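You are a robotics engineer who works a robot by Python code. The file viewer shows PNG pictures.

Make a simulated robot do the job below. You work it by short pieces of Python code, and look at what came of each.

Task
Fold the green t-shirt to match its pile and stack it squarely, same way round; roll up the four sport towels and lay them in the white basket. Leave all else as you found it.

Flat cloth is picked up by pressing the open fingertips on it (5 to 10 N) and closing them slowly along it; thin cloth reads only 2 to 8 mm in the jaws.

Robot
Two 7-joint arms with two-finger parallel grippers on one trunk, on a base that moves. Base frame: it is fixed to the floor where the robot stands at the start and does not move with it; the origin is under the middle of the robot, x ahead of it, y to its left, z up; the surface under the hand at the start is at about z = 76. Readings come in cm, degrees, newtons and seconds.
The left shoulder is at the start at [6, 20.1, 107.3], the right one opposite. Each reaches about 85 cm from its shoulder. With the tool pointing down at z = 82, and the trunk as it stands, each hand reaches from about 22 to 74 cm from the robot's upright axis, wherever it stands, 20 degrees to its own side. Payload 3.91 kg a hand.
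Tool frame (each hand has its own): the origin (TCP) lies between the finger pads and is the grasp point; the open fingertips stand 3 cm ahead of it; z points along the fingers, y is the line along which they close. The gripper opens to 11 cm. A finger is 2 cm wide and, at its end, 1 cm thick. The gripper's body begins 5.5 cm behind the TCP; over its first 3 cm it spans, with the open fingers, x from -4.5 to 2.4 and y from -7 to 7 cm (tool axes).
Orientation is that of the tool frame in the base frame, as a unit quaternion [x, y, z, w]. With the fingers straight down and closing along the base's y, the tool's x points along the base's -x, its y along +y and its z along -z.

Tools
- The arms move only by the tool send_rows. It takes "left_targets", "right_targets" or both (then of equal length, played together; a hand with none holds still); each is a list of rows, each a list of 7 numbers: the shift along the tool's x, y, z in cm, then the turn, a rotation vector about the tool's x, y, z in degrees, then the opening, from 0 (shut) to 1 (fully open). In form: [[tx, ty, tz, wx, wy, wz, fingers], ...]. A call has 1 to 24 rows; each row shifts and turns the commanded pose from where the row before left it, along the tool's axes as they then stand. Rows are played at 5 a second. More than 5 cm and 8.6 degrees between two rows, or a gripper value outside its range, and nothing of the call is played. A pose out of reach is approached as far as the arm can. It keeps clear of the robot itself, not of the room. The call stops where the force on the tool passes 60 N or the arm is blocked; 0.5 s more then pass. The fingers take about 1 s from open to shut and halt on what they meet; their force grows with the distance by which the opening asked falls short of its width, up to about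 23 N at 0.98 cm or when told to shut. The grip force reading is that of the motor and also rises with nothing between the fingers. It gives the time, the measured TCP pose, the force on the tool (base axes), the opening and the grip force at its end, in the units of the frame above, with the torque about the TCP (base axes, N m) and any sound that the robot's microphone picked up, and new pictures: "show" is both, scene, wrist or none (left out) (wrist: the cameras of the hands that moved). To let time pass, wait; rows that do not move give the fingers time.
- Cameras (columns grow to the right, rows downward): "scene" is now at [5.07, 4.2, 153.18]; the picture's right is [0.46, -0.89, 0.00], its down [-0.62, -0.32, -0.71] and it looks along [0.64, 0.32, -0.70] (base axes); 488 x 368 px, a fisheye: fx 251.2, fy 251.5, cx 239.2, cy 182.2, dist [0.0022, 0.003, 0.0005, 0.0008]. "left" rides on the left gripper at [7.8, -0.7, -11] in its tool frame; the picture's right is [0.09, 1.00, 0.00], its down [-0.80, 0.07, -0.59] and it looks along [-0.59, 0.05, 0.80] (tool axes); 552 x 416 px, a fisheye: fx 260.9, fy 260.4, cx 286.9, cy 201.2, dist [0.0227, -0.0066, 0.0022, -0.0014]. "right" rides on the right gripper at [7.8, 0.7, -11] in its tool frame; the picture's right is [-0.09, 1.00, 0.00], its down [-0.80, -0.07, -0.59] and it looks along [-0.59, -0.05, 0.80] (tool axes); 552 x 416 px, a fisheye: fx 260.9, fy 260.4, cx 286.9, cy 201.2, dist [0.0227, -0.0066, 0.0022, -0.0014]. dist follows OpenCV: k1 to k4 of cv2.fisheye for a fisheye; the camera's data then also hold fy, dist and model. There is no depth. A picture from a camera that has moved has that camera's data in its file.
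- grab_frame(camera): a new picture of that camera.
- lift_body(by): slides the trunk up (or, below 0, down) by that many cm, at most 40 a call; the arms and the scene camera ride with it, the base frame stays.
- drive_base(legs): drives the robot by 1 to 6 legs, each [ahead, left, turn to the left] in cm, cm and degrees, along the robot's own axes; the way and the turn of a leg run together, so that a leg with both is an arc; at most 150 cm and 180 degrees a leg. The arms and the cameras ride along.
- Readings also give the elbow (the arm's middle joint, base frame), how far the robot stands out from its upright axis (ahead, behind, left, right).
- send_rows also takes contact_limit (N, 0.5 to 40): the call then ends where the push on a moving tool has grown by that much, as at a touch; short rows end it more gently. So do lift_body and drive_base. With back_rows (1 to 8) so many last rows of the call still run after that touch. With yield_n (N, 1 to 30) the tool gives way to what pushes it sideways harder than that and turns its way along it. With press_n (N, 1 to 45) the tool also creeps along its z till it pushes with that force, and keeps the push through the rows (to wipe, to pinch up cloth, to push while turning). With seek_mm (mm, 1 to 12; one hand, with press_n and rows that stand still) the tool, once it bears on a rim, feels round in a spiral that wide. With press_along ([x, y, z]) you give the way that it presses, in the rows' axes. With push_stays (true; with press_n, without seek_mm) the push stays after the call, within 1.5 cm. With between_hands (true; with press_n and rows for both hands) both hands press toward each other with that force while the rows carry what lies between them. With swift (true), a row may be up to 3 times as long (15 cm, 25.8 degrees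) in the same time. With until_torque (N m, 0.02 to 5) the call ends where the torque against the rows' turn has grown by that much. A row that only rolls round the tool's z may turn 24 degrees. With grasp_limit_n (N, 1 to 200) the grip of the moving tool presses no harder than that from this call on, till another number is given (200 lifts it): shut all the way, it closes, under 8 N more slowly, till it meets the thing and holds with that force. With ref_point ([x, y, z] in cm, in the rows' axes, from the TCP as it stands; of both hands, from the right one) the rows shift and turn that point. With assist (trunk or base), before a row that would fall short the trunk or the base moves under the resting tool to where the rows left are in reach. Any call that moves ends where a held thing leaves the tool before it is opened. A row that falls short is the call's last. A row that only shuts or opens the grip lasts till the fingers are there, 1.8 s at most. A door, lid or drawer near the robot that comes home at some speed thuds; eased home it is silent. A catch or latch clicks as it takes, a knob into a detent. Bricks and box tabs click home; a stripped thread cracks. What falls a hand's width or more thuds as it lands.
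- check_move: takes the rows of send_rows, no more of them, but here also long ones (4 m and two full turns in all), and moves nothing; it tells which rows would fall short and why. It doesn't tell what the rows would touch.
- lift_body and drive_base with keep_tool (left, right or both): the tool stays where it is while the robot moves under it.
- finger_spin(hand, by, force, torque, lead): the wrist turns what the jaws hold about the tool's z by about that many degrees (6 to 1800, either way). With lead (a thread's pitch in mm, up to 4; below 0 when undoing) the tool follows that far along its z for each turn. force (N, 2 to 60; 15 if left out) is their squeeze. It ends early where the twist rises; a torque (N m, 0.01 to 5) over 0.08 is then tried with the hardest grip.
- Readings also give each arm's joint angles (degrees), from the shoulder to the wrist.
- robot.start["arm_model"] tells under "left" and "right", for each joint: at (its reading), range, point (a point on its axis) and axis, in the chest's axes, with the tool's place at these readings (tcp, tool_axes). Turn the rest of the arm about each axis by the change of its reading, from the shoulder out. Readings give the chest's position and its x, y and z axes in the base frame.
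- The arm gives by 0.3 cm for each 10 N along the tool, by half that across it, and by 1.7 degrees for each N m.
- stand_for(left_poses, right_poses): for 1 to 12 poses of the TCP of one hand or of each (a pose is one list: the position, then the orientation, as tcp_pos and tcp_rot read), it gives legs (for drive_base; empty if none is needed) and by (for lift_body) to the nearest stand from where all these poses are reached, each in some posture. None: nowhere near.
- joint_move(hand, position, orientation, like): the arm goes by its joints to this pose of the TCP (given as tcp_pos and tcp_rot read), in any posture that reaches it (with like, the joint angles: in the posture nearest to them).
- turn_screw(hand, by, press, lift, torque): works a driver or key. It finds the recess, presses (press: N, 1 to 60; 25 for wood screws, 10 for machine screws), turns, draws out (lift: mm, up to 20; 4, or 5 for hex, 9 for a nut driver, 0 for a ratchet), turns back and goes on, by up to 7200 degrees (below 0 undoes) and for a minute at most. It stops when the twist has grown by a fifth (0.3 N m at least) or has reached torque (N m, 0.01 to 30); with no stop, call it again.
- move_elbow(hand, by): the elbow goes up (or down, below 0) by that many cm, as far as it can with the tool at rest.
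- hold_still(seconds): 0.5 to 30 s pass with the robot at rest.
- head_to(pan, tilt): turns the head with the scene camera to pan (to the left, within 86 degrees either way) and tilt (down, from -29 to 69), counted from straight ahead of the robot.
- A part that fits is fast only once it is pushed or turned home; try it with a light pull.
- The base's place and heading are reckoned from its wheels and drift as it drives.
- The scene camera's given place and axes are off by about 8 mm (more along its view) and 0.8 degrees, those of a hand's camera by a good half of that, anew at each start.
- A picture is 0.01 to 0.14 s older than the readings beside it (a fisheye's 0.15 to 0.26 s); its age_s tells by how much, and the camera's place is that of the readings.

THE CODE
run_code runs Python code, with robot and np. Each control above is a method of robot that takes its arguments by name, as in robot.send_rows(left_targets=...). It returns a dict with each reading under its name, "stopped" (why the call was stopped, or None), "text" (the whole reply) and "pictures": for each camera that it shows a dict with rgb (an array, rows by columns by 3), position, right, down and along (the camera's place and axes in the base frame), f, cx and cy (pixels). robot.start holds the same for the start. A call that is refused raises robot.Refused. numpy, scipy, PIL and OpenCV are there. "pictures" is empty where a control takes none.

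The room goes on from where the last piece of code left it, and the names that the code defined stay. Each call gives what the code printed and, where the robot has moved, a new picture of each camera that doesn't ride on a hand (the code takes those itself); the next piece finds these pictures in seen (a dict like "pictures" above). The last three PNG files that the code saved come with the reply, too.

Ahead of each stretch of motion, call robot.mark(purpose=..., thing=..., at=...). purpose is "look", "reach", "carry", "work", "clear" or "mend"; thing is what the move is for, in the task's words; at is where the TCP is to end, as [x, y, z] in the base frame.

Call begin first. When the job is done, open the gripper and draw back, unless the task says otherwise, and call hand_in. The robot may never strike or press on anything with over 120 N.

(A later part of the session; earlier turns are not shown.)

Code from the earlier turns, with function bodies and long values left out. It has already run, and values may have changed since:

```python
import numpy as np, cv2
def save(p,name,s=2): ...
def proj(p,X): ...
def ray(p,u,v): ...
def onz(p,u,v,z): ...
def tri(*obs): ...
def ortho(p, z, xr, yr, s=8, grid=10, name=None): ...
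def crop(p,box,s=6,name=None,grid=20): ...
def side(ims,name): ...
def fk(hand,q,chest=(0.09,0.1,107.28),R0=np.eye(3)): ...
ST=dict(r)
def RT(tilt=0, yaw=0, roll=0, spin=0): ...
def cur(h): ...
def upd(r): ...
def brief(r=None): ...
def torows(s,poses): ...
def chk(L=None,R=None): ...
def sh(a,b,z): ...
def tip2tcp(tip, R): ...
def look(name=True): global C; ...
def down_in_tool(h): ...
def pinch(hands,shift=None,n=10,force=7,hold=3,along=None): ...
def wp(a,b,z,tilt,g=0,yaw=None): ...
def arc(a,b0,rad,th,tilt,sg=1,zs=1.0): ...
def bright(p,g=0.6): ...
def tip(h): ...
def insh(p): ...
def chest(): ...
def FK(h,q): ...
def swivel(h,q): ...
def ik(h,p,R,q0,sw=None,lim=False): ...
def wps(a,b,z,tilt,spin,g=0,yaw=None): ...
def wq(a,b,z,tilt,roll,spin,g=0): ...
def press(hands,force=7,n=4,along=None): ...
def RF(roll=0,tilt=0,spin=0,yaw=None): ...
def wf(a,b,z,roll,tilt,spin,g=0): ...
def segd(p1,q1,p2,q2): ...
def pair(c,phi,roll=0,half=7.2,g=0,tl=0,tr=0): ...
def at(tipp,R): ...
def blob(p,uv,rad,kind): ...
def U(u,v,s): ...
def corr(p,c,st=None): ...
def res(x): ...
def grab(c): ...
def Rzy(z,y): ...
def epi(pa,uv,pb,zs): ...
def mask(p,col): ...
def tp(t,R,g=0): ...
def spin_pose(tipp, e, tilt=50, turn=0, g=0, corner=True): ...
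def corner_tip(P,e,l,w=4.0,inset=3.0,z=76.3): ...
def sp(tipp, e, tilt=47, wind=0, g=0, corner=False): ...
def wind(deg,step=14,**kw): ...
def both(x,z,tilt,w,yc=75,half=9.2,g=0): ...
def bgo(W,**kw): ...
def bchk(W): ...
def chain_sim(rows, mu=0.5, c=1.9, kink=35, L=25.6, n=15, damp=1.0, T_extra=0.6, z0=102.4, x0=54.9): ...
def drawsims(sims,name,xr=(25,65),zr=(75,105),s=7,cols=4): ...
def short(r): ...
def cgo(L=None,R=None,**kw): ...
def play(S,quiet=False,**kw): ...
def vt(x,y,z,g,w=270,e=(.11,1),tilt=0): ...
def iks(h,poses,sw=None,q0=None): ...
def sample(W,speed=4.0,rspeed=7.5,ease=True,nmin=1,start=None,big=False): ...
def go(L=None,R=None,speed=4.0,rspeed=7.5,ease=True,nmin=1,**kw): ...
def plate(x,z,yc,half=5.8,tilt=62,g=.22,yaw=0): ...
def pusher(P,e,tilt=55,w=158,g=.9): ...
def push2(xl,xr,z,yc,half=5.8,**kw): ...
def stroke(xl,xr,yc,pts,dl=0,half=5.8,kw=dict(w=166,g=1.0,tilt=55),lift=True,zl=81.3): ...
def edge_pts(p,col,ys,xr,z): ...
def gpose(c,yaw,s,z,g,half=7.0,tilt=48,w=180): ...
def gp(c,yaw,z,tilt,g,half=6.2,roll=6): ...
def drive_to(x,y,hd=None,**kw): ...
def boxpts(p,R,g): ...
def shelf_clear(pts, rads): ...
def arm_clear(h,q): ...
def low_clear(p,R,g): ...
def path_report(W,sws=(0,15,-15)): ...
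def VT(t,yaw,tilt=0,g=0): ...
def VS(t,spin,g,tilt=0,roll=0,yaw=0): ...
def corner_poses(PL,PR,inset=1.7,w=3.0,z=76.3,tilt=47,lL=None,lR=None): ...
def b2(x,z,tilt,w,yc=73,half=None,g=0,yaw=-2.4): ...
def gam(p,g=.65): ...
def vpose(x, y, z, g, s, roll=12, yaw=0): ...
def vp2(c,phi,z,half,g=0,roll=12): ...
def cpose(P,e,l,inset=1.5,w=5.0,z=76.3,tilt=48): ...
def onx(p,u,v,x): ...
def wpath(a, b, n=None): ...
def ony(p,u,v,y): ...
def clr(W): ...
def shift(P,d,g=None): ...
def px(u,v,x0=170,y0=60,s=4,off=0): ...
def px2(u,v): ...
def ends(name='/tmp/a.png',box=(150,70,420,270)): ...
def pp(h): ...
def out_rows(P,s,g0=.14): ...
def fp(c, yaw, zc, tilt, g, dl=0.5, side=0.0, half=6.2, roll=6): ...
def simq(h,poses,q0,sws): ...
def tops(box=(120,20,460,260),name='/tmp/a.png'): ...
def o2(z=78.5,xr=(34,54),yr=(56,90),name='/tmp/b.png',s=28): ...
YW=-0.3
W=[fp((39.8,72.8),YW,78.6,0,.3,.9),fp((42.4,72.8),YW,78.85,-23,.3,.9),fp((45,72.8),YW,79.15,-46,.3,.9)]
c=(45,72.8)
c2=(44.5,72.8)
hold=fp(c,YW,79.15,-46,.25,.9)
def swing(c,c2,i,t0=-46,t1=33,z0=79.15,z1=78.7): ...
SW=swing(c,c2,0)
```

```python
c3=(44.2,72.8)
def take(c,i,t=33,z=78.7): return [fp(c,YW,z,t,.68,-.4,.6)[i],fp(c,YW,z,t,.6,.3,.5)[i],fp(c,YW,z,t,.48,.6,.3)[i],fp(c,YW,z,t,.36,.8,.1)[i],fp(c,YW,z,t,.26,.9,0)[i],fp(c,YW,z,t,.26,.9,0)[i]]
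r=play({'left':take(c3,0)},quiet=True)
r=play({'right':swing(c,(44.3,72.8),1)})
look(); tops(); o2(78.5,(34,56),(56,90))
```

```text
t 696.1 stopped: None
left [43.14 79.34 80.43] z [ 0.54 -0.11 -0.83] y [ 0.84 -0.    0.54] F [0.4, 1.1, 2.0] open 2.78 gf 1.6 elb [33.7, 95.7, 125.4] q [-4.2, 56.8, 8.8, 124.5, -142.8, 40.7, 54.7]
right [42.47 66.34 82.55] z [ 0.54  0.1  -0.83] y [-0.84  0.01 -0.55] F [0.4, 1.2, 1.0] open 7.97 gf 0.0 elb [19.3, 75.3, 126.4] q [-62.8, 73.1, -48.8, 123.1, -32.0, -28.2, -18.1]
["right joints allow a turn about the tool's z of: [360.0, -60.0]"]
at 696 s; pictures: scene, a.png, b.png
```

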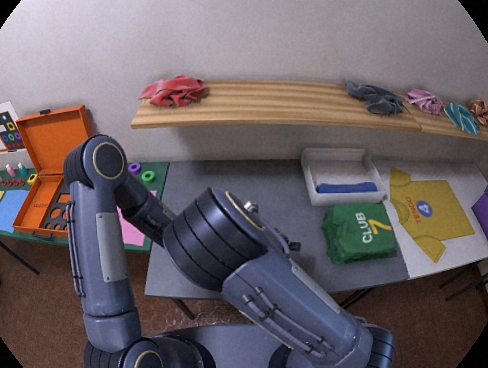

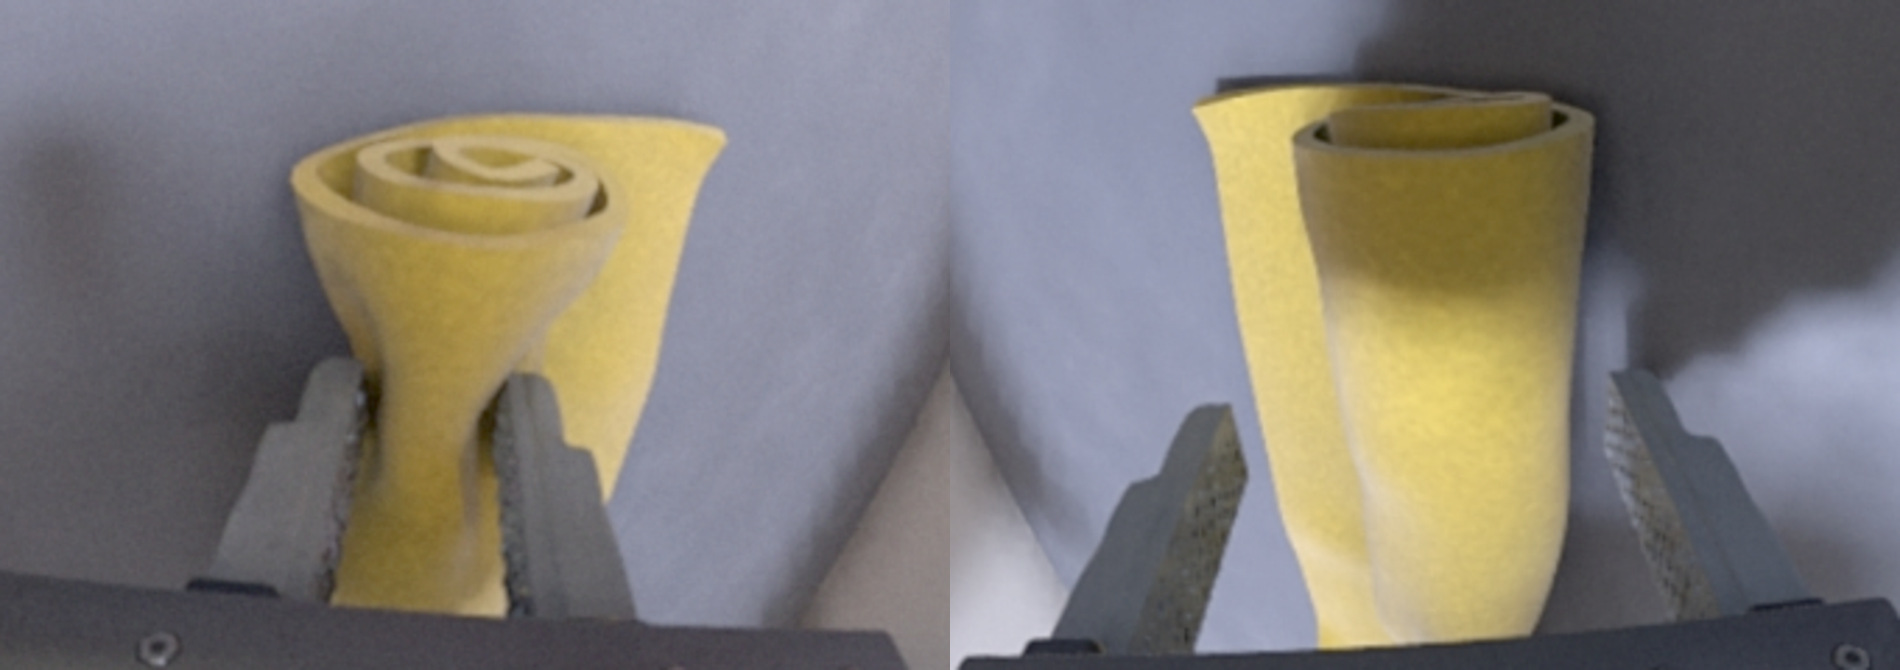

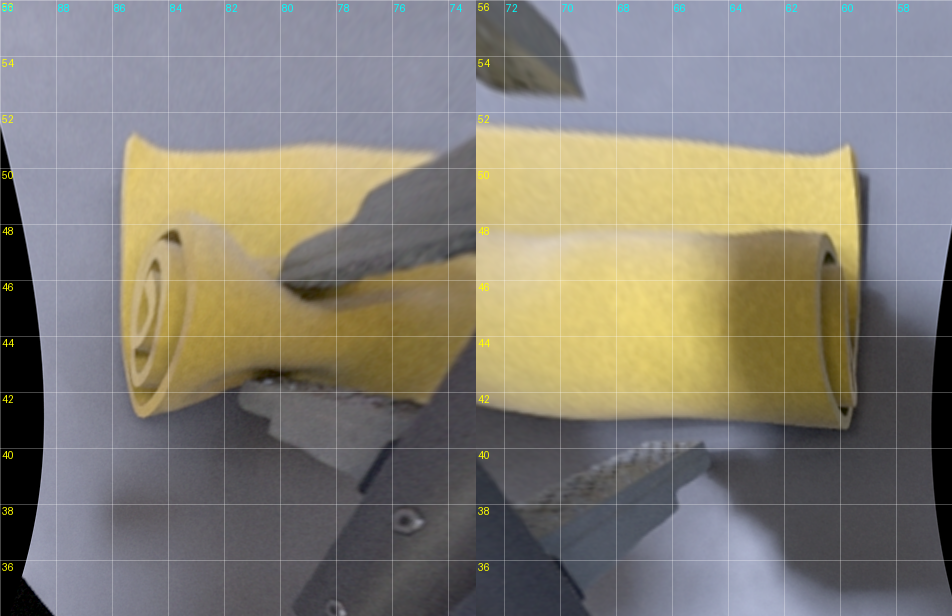

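```python
r=play({'right':take((44.3,72.8),1)},quiet=True)
W=[fp((44.7,72.8),YW,78.75,10,.26,.9),fp((45.2,72.8),YW,78.85,-18,.26,.9),fp((45.6,72.8),YW,79.05,-46,.26,.9)]
r=bgo(W,speed=2.5,rspeed=7)
look(); tops(); o2(78.5,(36,56),(56,90))
```

```text
t 700.8 stopped: None
left [47.25 79.18 80.79] z [-0.71 -0.11 -0.69] y [ 0.7  -0.01 -0.72] F [0.1, 0.7, 3.7] open 2.69 gf 0.1 elb [38.8, 95.7, 111.0] q [5.3, 81.4, 21.8, 51.2, -22.2, 96.6, -62.3]
right [47.18 66.28 80.65] z [-0.72  0.12 -0.69] y [-0.69 -0.    0.72] F [0.8, -0.9, 2.2] open 2.75 gf 0.0 elb [37.2, 50.8, 109.2] q [-1.2, 87.1, 22.0, 42.4, -22.1, 101.3, -63.3]
["left joints allow a turn about the tool's z of: [120.0, -260.0]", "right joints allow a turn about the tool's z of: [260.0, -120.0]"]
at 701 s; pictures: scene, a.png, b.png
```

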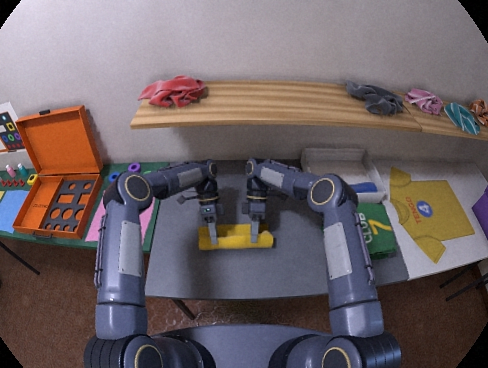

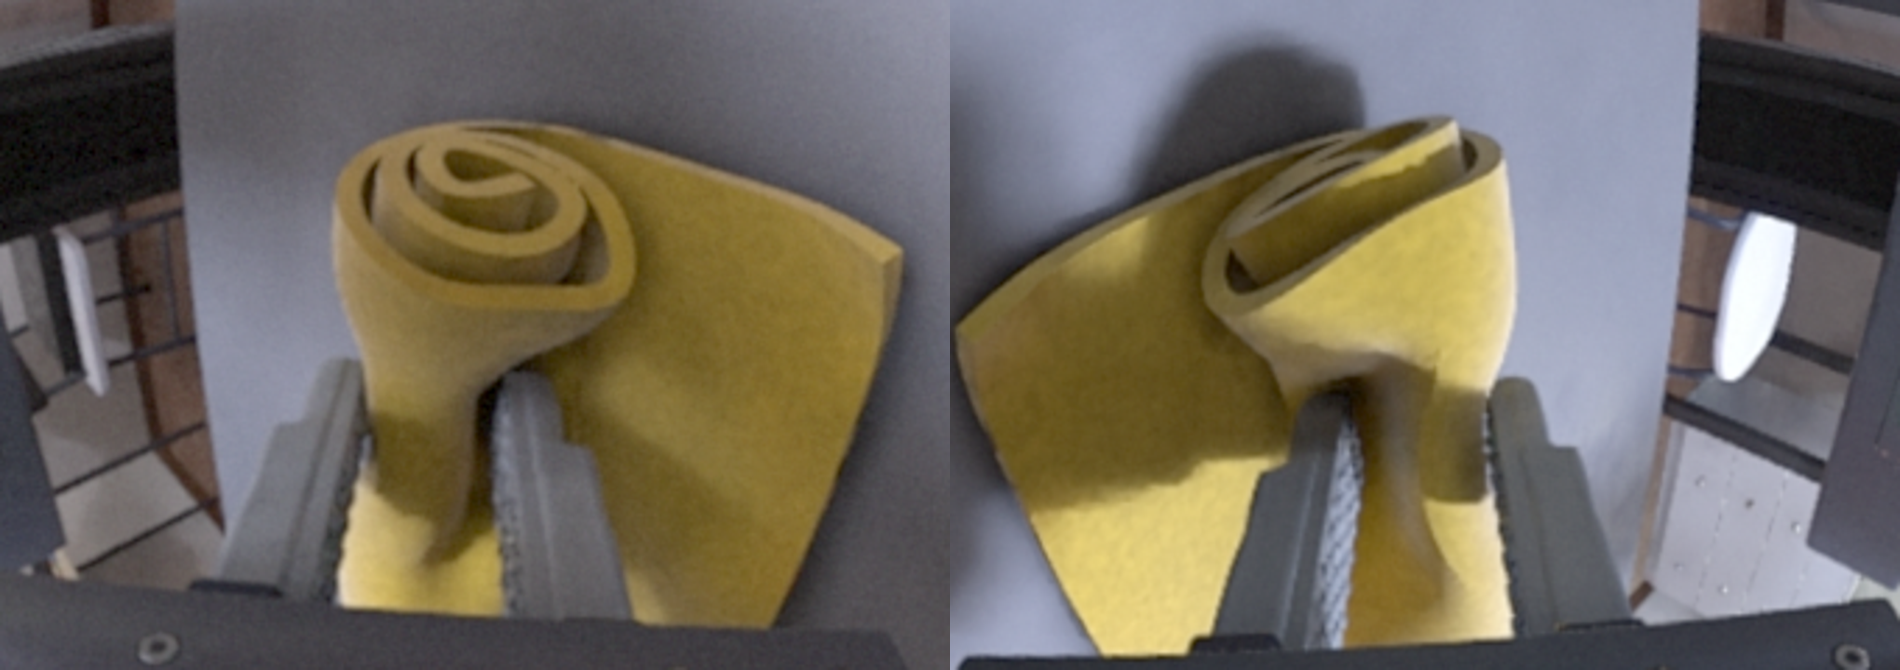

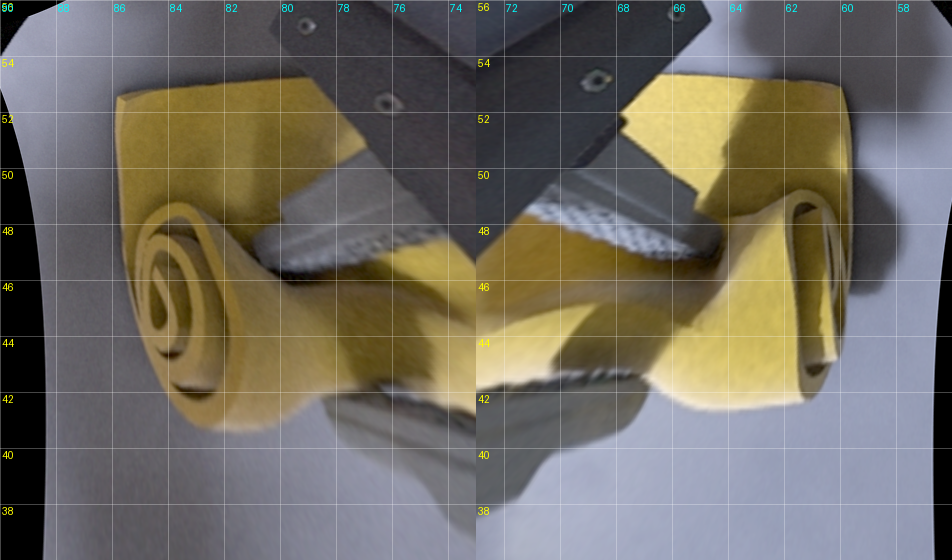

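```python
W=[fp((45.9,72.8),YW,80.1,-50,.26,.9)]
r=bgo(W,speed=.6,rspeed=3)
look(); tops(); o2(76.4,(36,56),(56,90))
```

```text
t 701.9 stopped: None
left [47.47 79.35 81.18] z [-0.76 -0.09 -0.64] y [ 0.64  0.01 -0.77] F [-1.1, -0.5, -0.7] open 2.75 gf 0.1 elb [39.0, 94.5, 109.7] q [4.3, 84.3, 21.4, 45.4, -21.4, 103.3, -62.1]
right [47.42 66.28 81.28] z [-0.76  0.1  -0.65] y [-0.65  0.01  0.76] F [-0.5, -0.3, -1.7] open 2.78 gf 0.3 elb [37.3, 52.0, 108.1] q [-2.3, 89.5, 21.7, 36.9, -21.3, 107.2, -63.0]
["left joints allow a turn about the tool's z of: [120.0, -260.0]", "right joints allow a turn about the tool's z of: [250.0, -120.0]"]
at 702 s; pictures: scene, a.png, b.png
```

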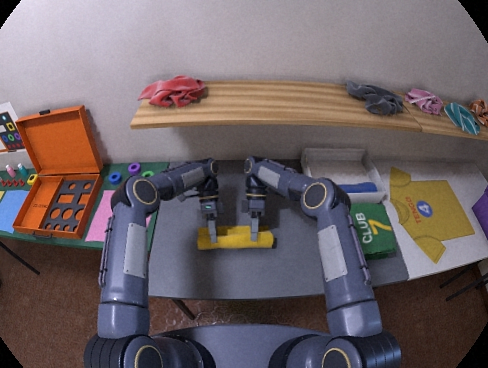

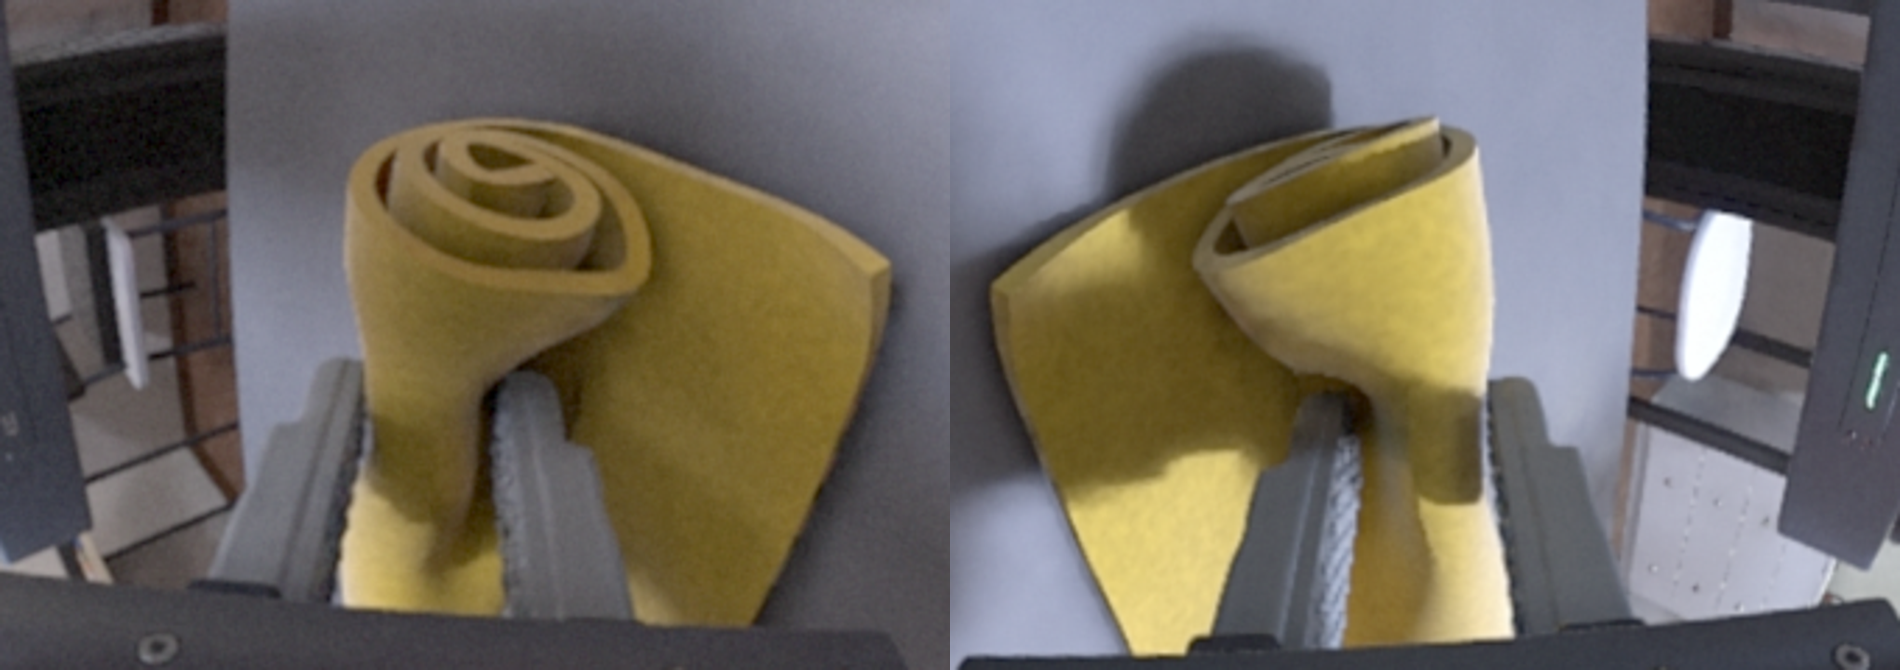

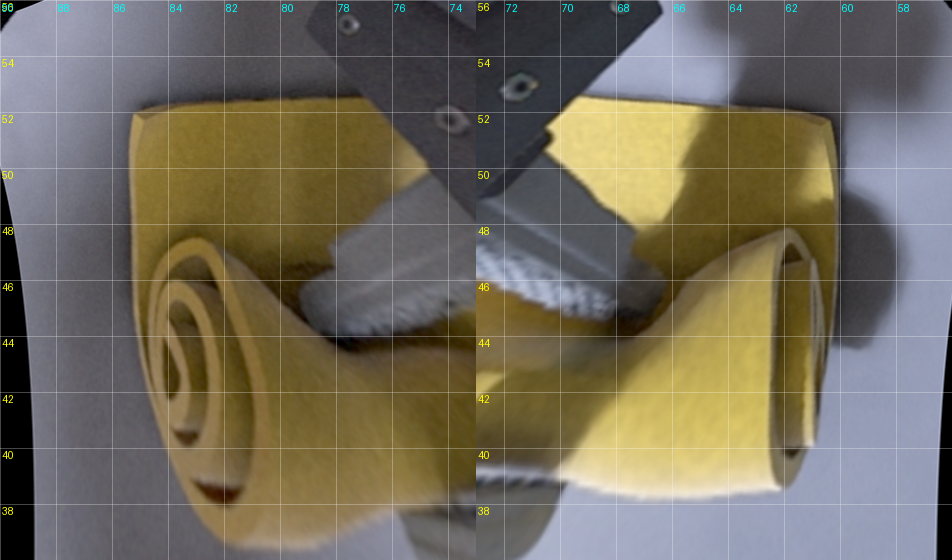

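```python
c=(45.9,72.8); c2=(46.2,72.8)
SW=swing(c,c2,0,t0=-50,t1=22,z0=79.7,z1=78.7)
hold=fp(c,YW,79.7,-50,.26,.9)
r=play({'left':SW,'right':[hold[1]]*len(SW)})
look(); tops(); o2(78.5,(36,56),(56,90))
```

```text
t 705.1 stopped: None
left [45.14 79.29 82.78] z [ 0.37 -0.11 -0.92] y [ 0.93 -0.    0.37] F [0.5, 0.9, 0.0] open 7.9 gf 0.1 elb [26.5, 81.4, 131.1] q [-39.4, 56.0, -32.7, 116.6, -52.0, -6.8, -16.7]
right [47.45 66.23 81.07] z [-0.76  0.11 -0.64] y [-0.64  0.    0.77] F [-0.7, -0.9, -1.4] open 2.78 gf 0.0 elb [37.3, 52.1, 107.6] q [-2.3, 90.3, 21.8, 35.5, -21.1, 108.2, -63.6]
["left joints allow a turn about the tool's z of: [200.0, -340.0]", "right joints allow a turn about the tool's z of: [250.0, -110.0]"]
at 705 s; pictures: scene, a.png, b.png
```

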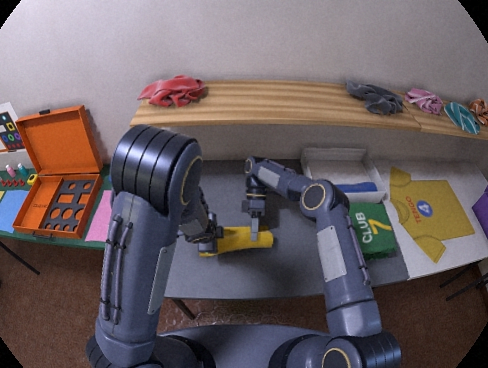

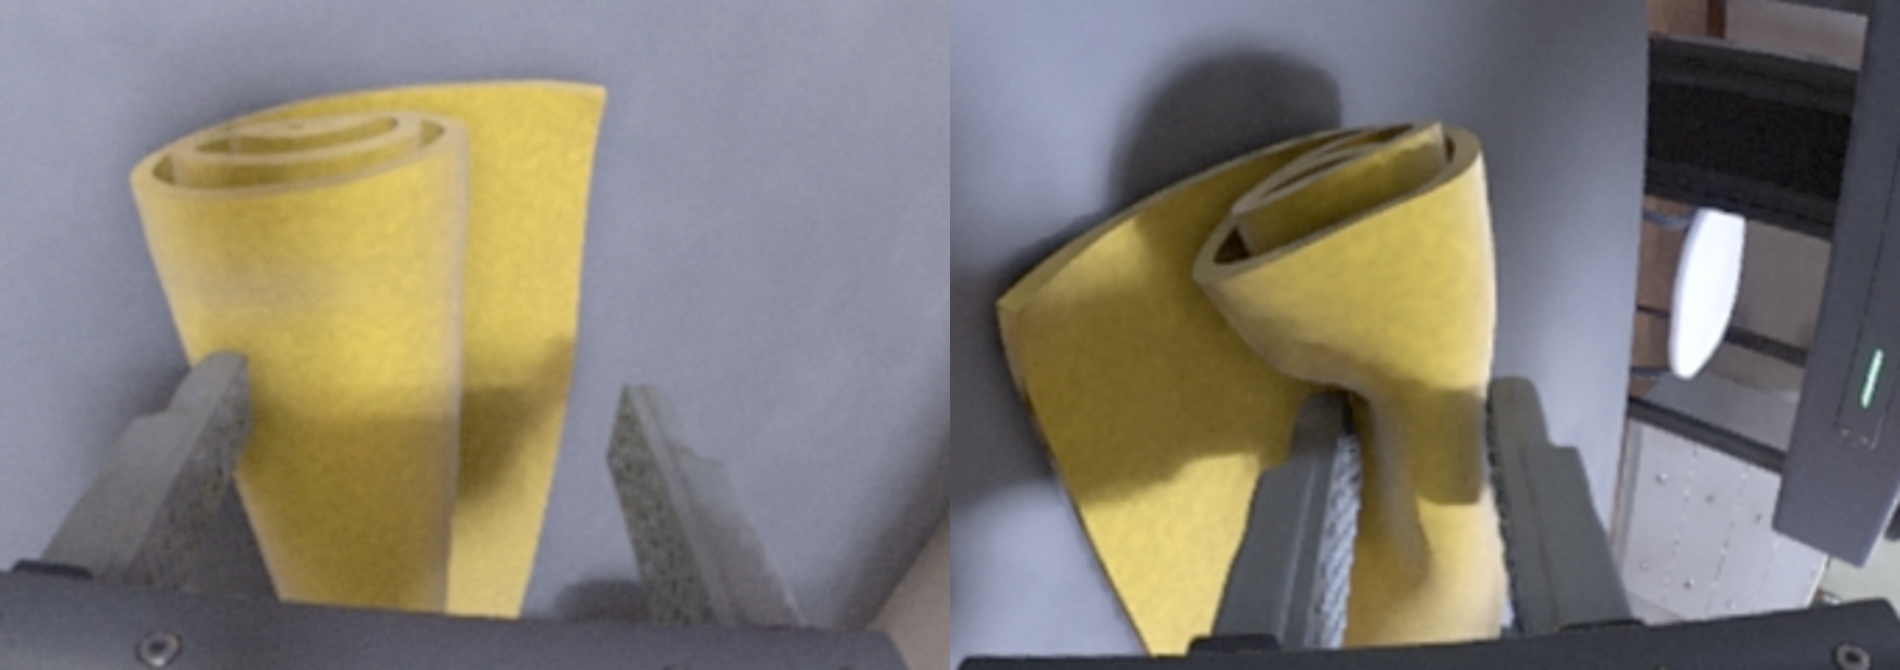

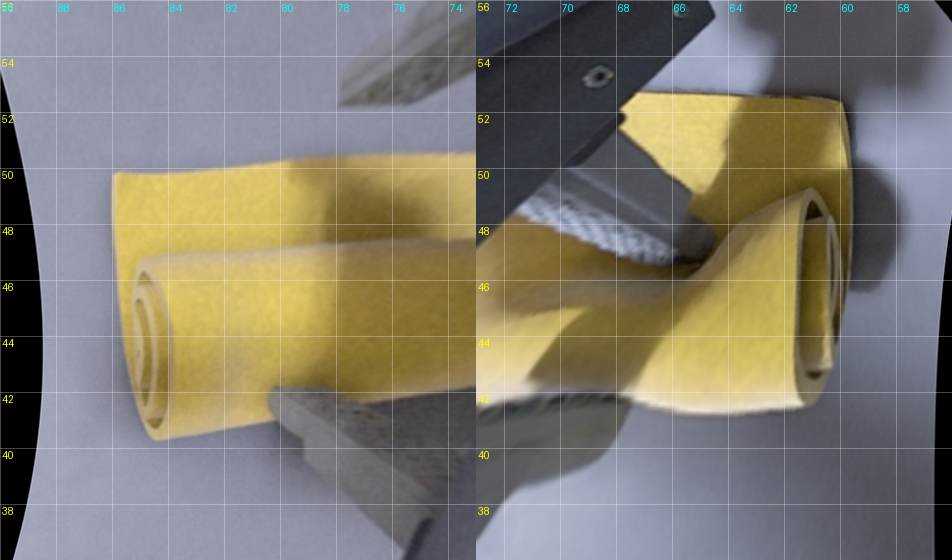

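```python
eL2=(.06,-1)
Wl=[fp((46,73.5),YW,78.7,5,.74,-5.5)[0],fp((45.5,77),YW,78.7,-6,.75,-6.5,roll=20)[0],sp((44,87,84.5),eL2,38,50,.75),sp((43.4,88.5,83),eL2,55,120,.75),sp((43.4,88,80.3),eL2,68,180,.76)]
clr([(w,w) for w in Wl])
robot.mark(purpose='reach',thing='yellow sport towel: left end of the roll',at=[43.5,86,79.3])
r=cgo(Wl[:2],None,speed=3.5,rspeed=8,quiet=True); print(ST['left_joint angles'],ST['left_elbow'])
r=cgo(Wl[2:],None,speed=4,rspeed=17)
look(); tops()
```

```text
[91.7, 91.7] [18.1, 18.1]
[91.6, 91.6] [16.6, 16.6]
[86.9, 86.9] [22.2, 22.2]
[81.1, 81.1] [22.4, 22.4]
[79.3, 79.3] [23.3, 23.3]
[18.2, 46.3, 24.2, 97.2, -23.6, 46.6, -68.7] [29.2, 106.6, 126.6]
t 710.3 stopped: None
left [43.16 90.69 81.43] z [ 0.05 -0.93 -0.37] y [-1.   -0.06 -0.  ] F [-3.2, 2.6, 0.1] open 8.19 gf 0.1 elb [29.0, 114.6, 117.2] q [38.9, 59.2, 7.3, 94.6, 42.4, 59.6, 27.6]
right [47.47 66.33 81.06] z [-0.76  0.11 -0.64] y [-0.64  0.    0.77] F [-0.7, -0.9, -1.3] open 2.78 gf 0.1 elb [37.3, 52.1, 107.6] q [-2.3, 90.3, 21.8, 35.5, -21.2, 108.1, -63.6]
["left joints allow a turn about the tool's z of: [270.0, -160.0]"]
at 710 s; pictures: scene, a.png
```

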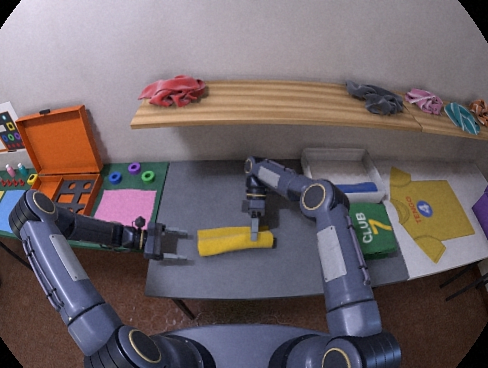

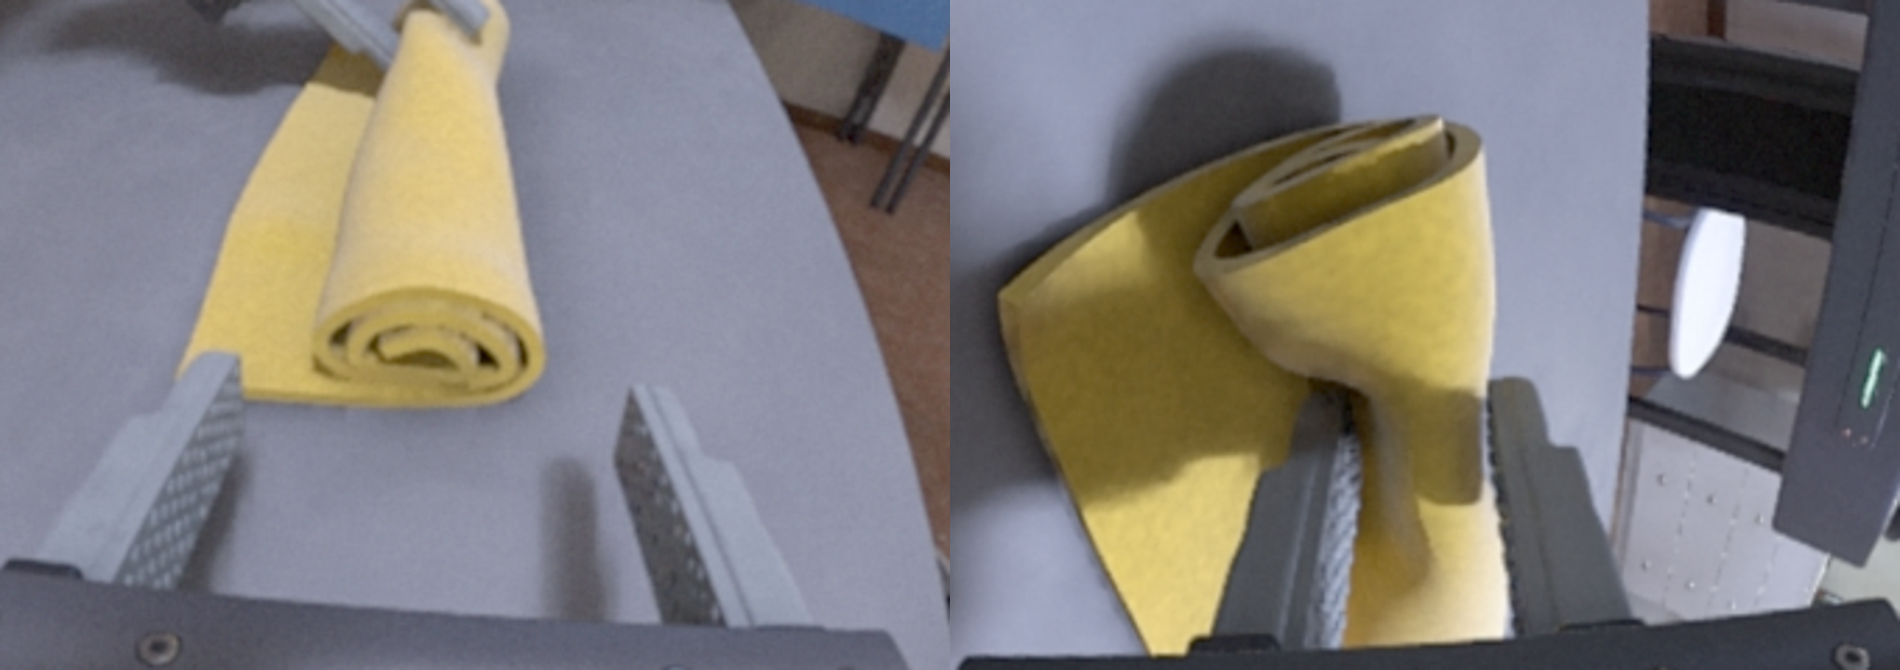

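```python
def pt(u,v,off=0,box=(120,20,460,260)): return box[0]+(u-off)*(box[2]-box[0])/950-.5, box[1]+v*(box[3]-box[1])/670-.5
L_=C['left']
b=onz(L_,*pt(430,405),76.05); print('bottom',b.round(1),'corner',onz(L_,*pt(175,390),76.3).round(1))
for k,uv in {'front':(312,355),'back':(546,355),'top':(425,288),'core':(430,350)}.items(): print(k,ony(L_,*pt(*uv),b[1]-.4).round(1))
```

```text
bottom [43.7 84.1 76. ] corner [51.4 84.8 76.3]
front [47.3 83.7 77.2]
back [40.6 83.7 78.4]
top [44.1 83.7 80.3]
core [43.9 83.7 78. ]
at 710 s; pictures: none, as the robot has not moved
```

```python
def eg(x,y,z,e,g,tilt=70,w=180): return sp((x,y,z),e,tilt,w,g)
r=cgo([eg(43.9,84.8,78.8,eL2,.76),eg(44.0,82.5,78.2,eL2,.76)],None,speed=2,quiet=True)
r=play({'left':[eg(44.0,82.5,z,eL2,g) for z,g in ((78.2,.6),(78.3,.46),(78.6,.32),(78.9,.18),(79.0,.18))]})
look(); tops()
```

```text
t 717.8 stopped: None
left [43.82 85.35 80.1 ] z [ 0.06 -0.94 -0.34] y [-1.   -0.06 -0.  ] F [-3.2, 2.4, 0.8] open 2.08 gf 2.5 elb [30.8, 113.4, 114.8] q [36.4, 64.3, 10.7, 95.4, 46.4, 53.8, 25.6]
right [47.47 66.33 81.06] z [-0.76  0.11 -0.64] y [-0.64  0.    0.77] F [-0.6, -0.8, -1.3] open 2.78 gf 0.3 elb [37.3, 52.1, 107.6] q [-2.3, 90.3, 21.8, 35.6, -21.2, 108.1, -63.6]
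["left joints allow a turn about the tool's z of: [270.0, -160.0]"]
at 718 s; pictures: scene, a.png
```

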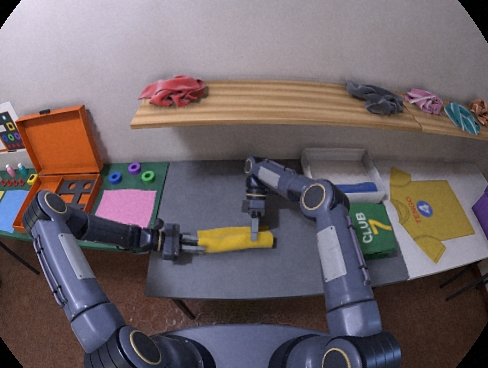

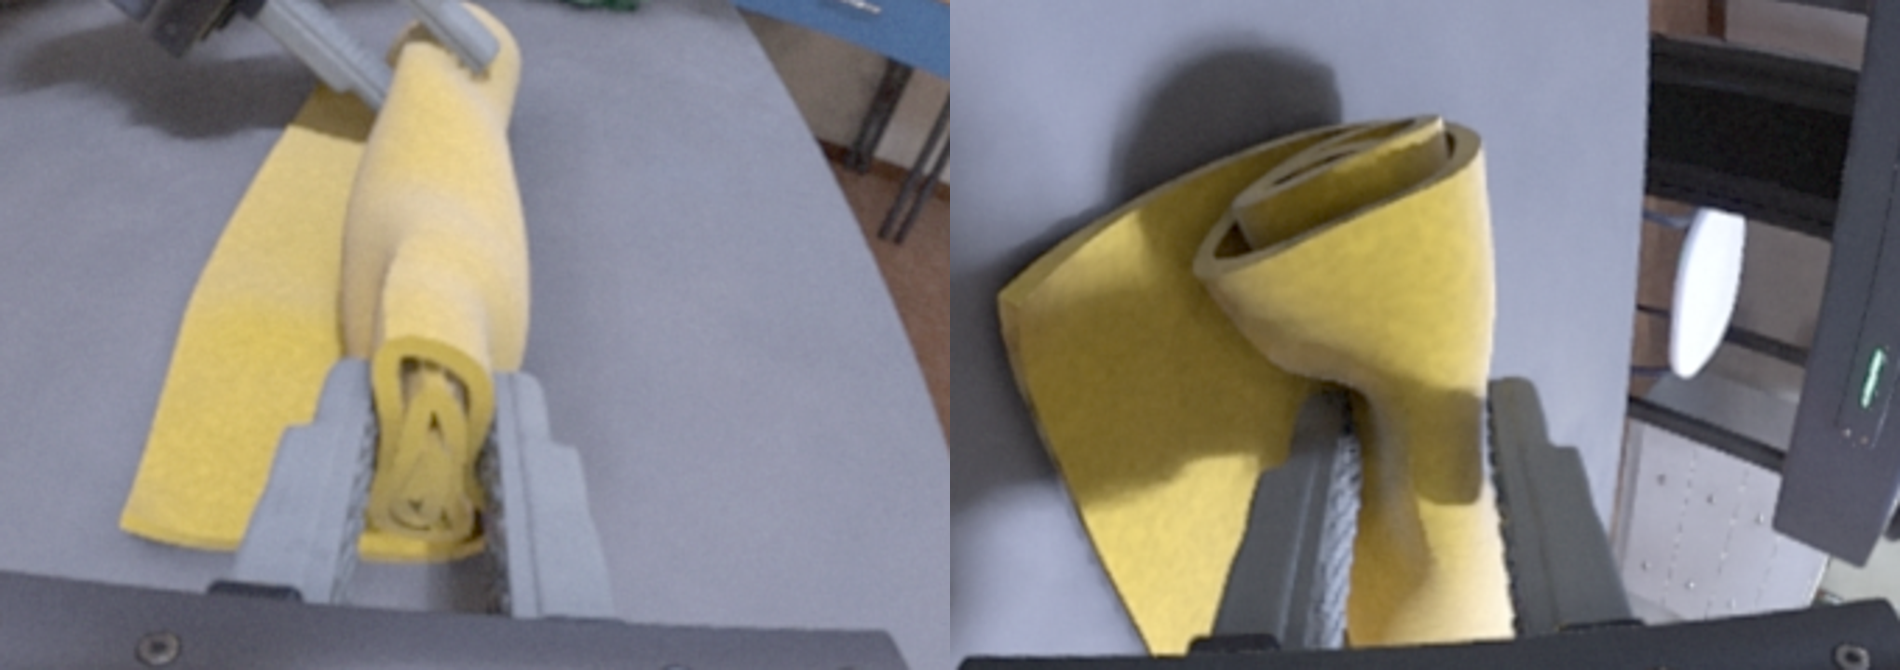

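```python
eR2=(-.02,1)
robot.mark(purpose='reach',thing='yellow sport towel: right end of the roll',at=[44.5,60,79.3])
SW=swing((45.9,72.8),(45.6,72.8),1,t0=-50,t1=22,z0=79.7,z1=78.7)[:4]
r=play({'right':SW},quiet=True)
Wr=[fp((45.5,72),YW,78.7,-24,.74,-5.5)[1],fp((45,68.5),YW,78.7,-8,.75,-6.5,roll=20)[1],sp((44.5,58.5,84.5),eR2,38,50,.75),sp((44.3,57,83),eR2,55,120,.75),sp((44.3,57.3,80.3),eR2,68,180,.76)]
r=cgo(None,Wr,speed=4,rspeed=15)
look(); tops()
```

```text
t 722.6 stopped: None
left [43.8  85.27 80.06] z [ 0.06 -0.94 -0.34] y [-1.   -0.06 -0.  ] F [-3.2, 2.4, 1.1] open 2.08 gf 2.5 elb [30.89, 113.4, 114.8] q [36.4, 64.5, 10.7, 95.3, 46.4, 53.8, 25.5]
right [44.35 54.47 81.44] z [-0.02  0.93 -0.38] y [1.   0.03 0.  ] F [-0.1, 0.4, -0.5] open 8.22 gf 0.0 elb [28.3, 30.9, 115.5] q [32.1, 64.3, 9.6, 85.0, 34.9, 63.8, 35.6]
["right joints allow a turn about the tool's z of: [150.0, -270.0]"]
at 723 s; pictures: scene, a.png
```

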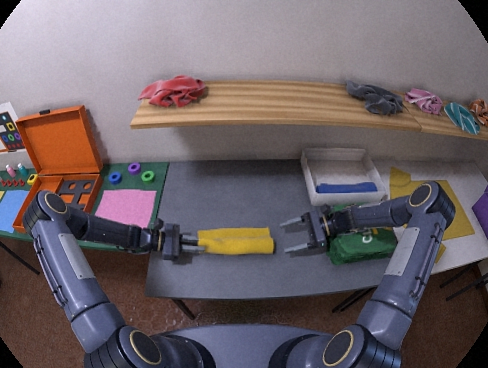

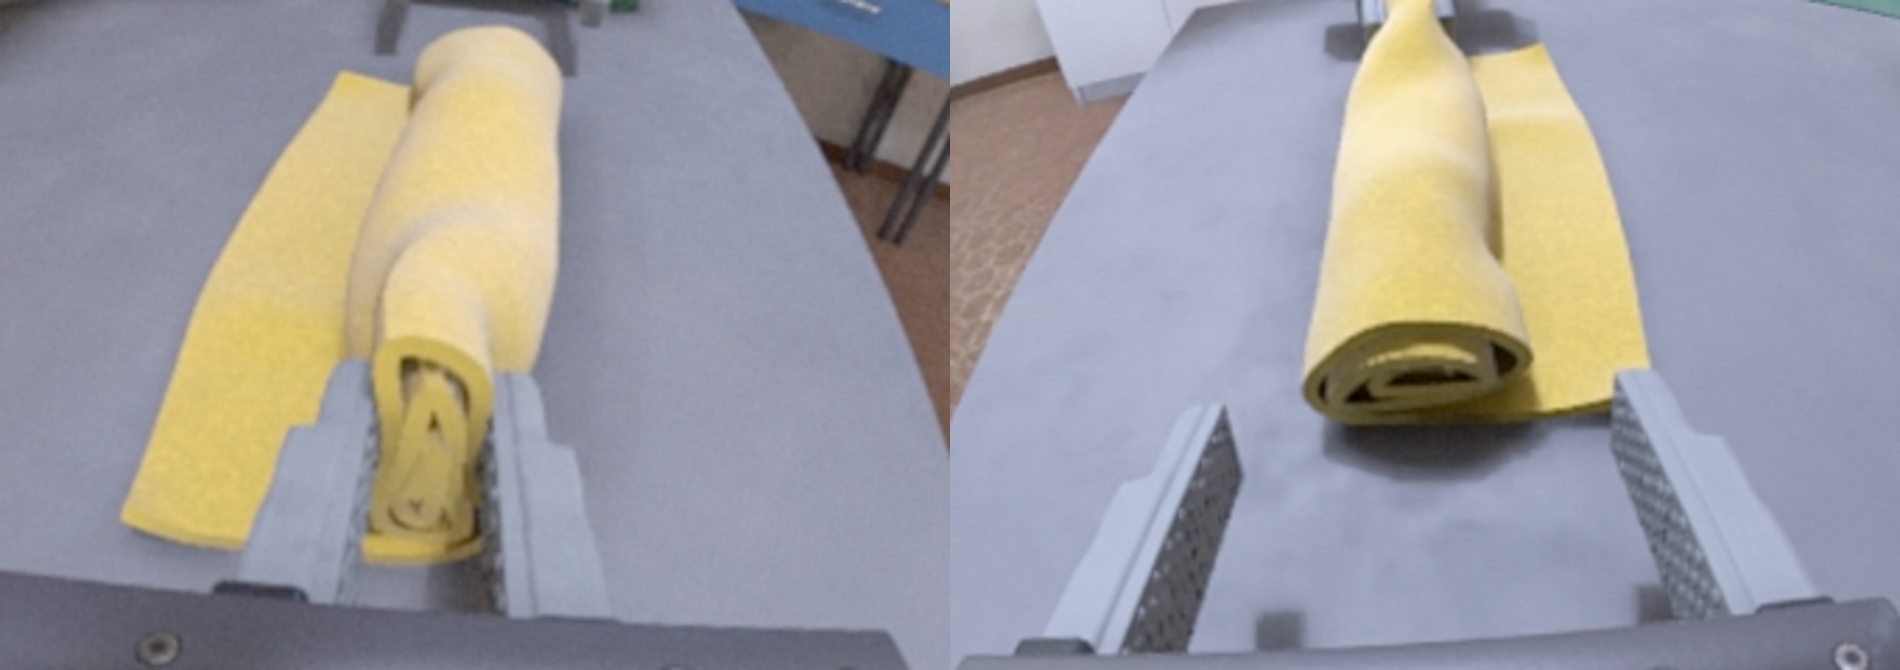

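```python
side([crop(gam(C['left']),(220,0,400,90),6,grid=0),crop(gam(C['scene']),(270,180,420,280),5,grid=0)],'/tmp/a.png')
q=np.array(ST['right_joint angles'],float); t,T,a,b=FK('right',q); print(np.round(a,1))
```

```text
[[  3.9  57.8  92.2]
 [  3.6  52.2 107.3]
 [ 11.1  45.8 109.7]
 [ 28.5  30.8 115.4]
 [ 33.7  32.3 107. ]
 [ 44.8  35.4  89.2]
 [ 44.6  41.9  86.6]]
at 723 s; pictures: a.png
```

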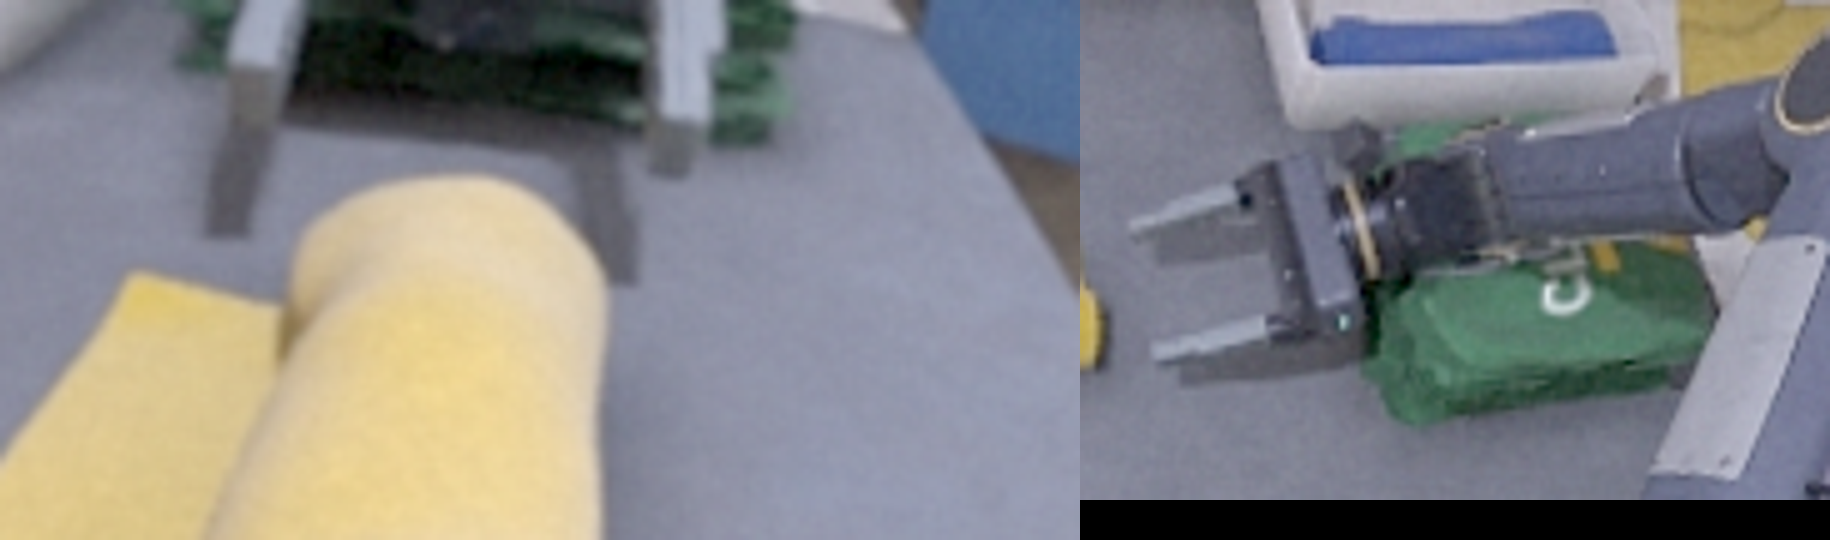

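```python
R_=C['right']
for y in (60.3,61.3):
    print(y,{k:ony(R_,*pt(*uv,off=950),y).round(1).tolist() for k,uv in {'back':(1302,385),'front':(1533,355),'top':(1420,321),'bottom':(1400,425),'core':(1420,375)}.items()})
print(onz(R_,*pt(1640,400,950),76.2).round(1))
ortho(C['scene'],78.5,(34,56),(52,92),24,5,'/tmp/b.png')
```

```text
60.3 {'back': [40.9, 60.3, 78.5], 'front': [47.2, 60.3, 79.1], 'top': [44.3, 60.3, 80.6], 'bottom': [43.4, 60.3, 76.5], 'core': [44.1, 60.3, 78.6]}
61.3 {'back': [40.6, 61.3, 77.4], 'front': [47.3, 61.3, 78.1], 'top': [44.2, 61.3, 79.6], 'bottom': [43.2, 61.3, 75.2], 'core': [44.1, 61.3, 77.5]}
[50.6 61.  76.2]
at 723 s; pictures: b.png
```

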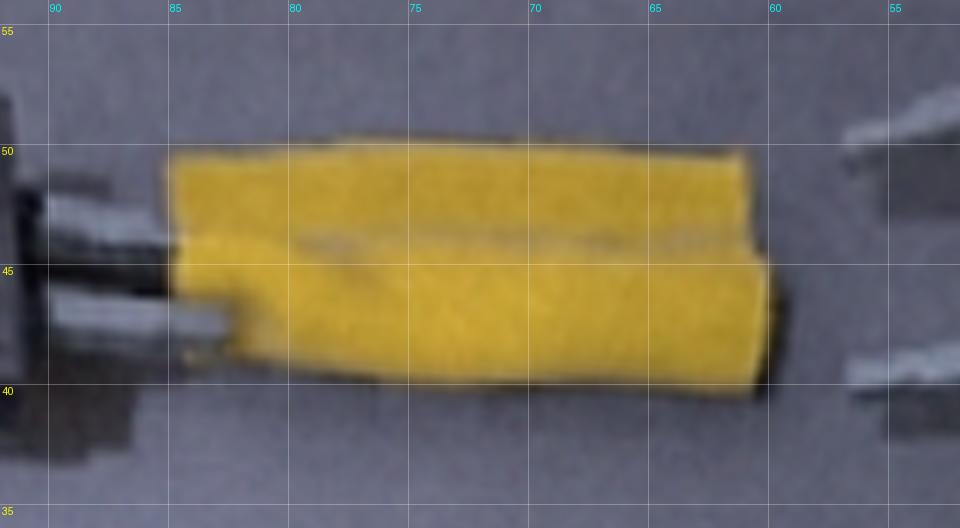

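```python
r=cgo(None,[eg(44.1,59.3,80.3,eR2,.76,58),eg(44.0,62.7,78.0,eR2,.76,57)],speed=2,rspeed=6,quiet=True)
r=play({'right':[eg(44.0,62.7,z,eR2,g,57) for z,g in ((78.0,.6),(78.1,.46),(78.3,.32),(78.6,.17),(78.7,.17))]})
look(); tops()
crop(gam(C['scene']),(290,170,420,280),6,'/tmp/b.png',grid=0)
print(pp('left').round(2),pp('right').round(2))
```

```text
t 726.0 stopped: None
left [43.8  85.28 80.05] z [ 0.06 -0.94 -0.34] y [-1.   -0.06 -0.  ] F [-3.3, 2.2, 1.0] open 2.08 gf 3.2 elb [30.9, 113.4, 114.7] q [36.4, 64.5, 10.7, 95.3, 46.4, 53.8, 25.5]
right [44.07 60.18 80.38] z [-0.01  0.84 -0.54] y [1.   0.02 0.  ] F [-0.1, 0.5, 0.5] open 2.3 gf 8.8 elb [30.0, 34.5, 118.2] q [23.4, 61.9, 9.1, 93.5, 36.5, 46.8, 38.5]
["right joints allow a turn about the tool's z of: [150.0, -280.0]"]
[43.97 82.68 79.6 ] [44.03 62.61 79.35]
at 726 s; pictures: scene, a.png, b.png
```

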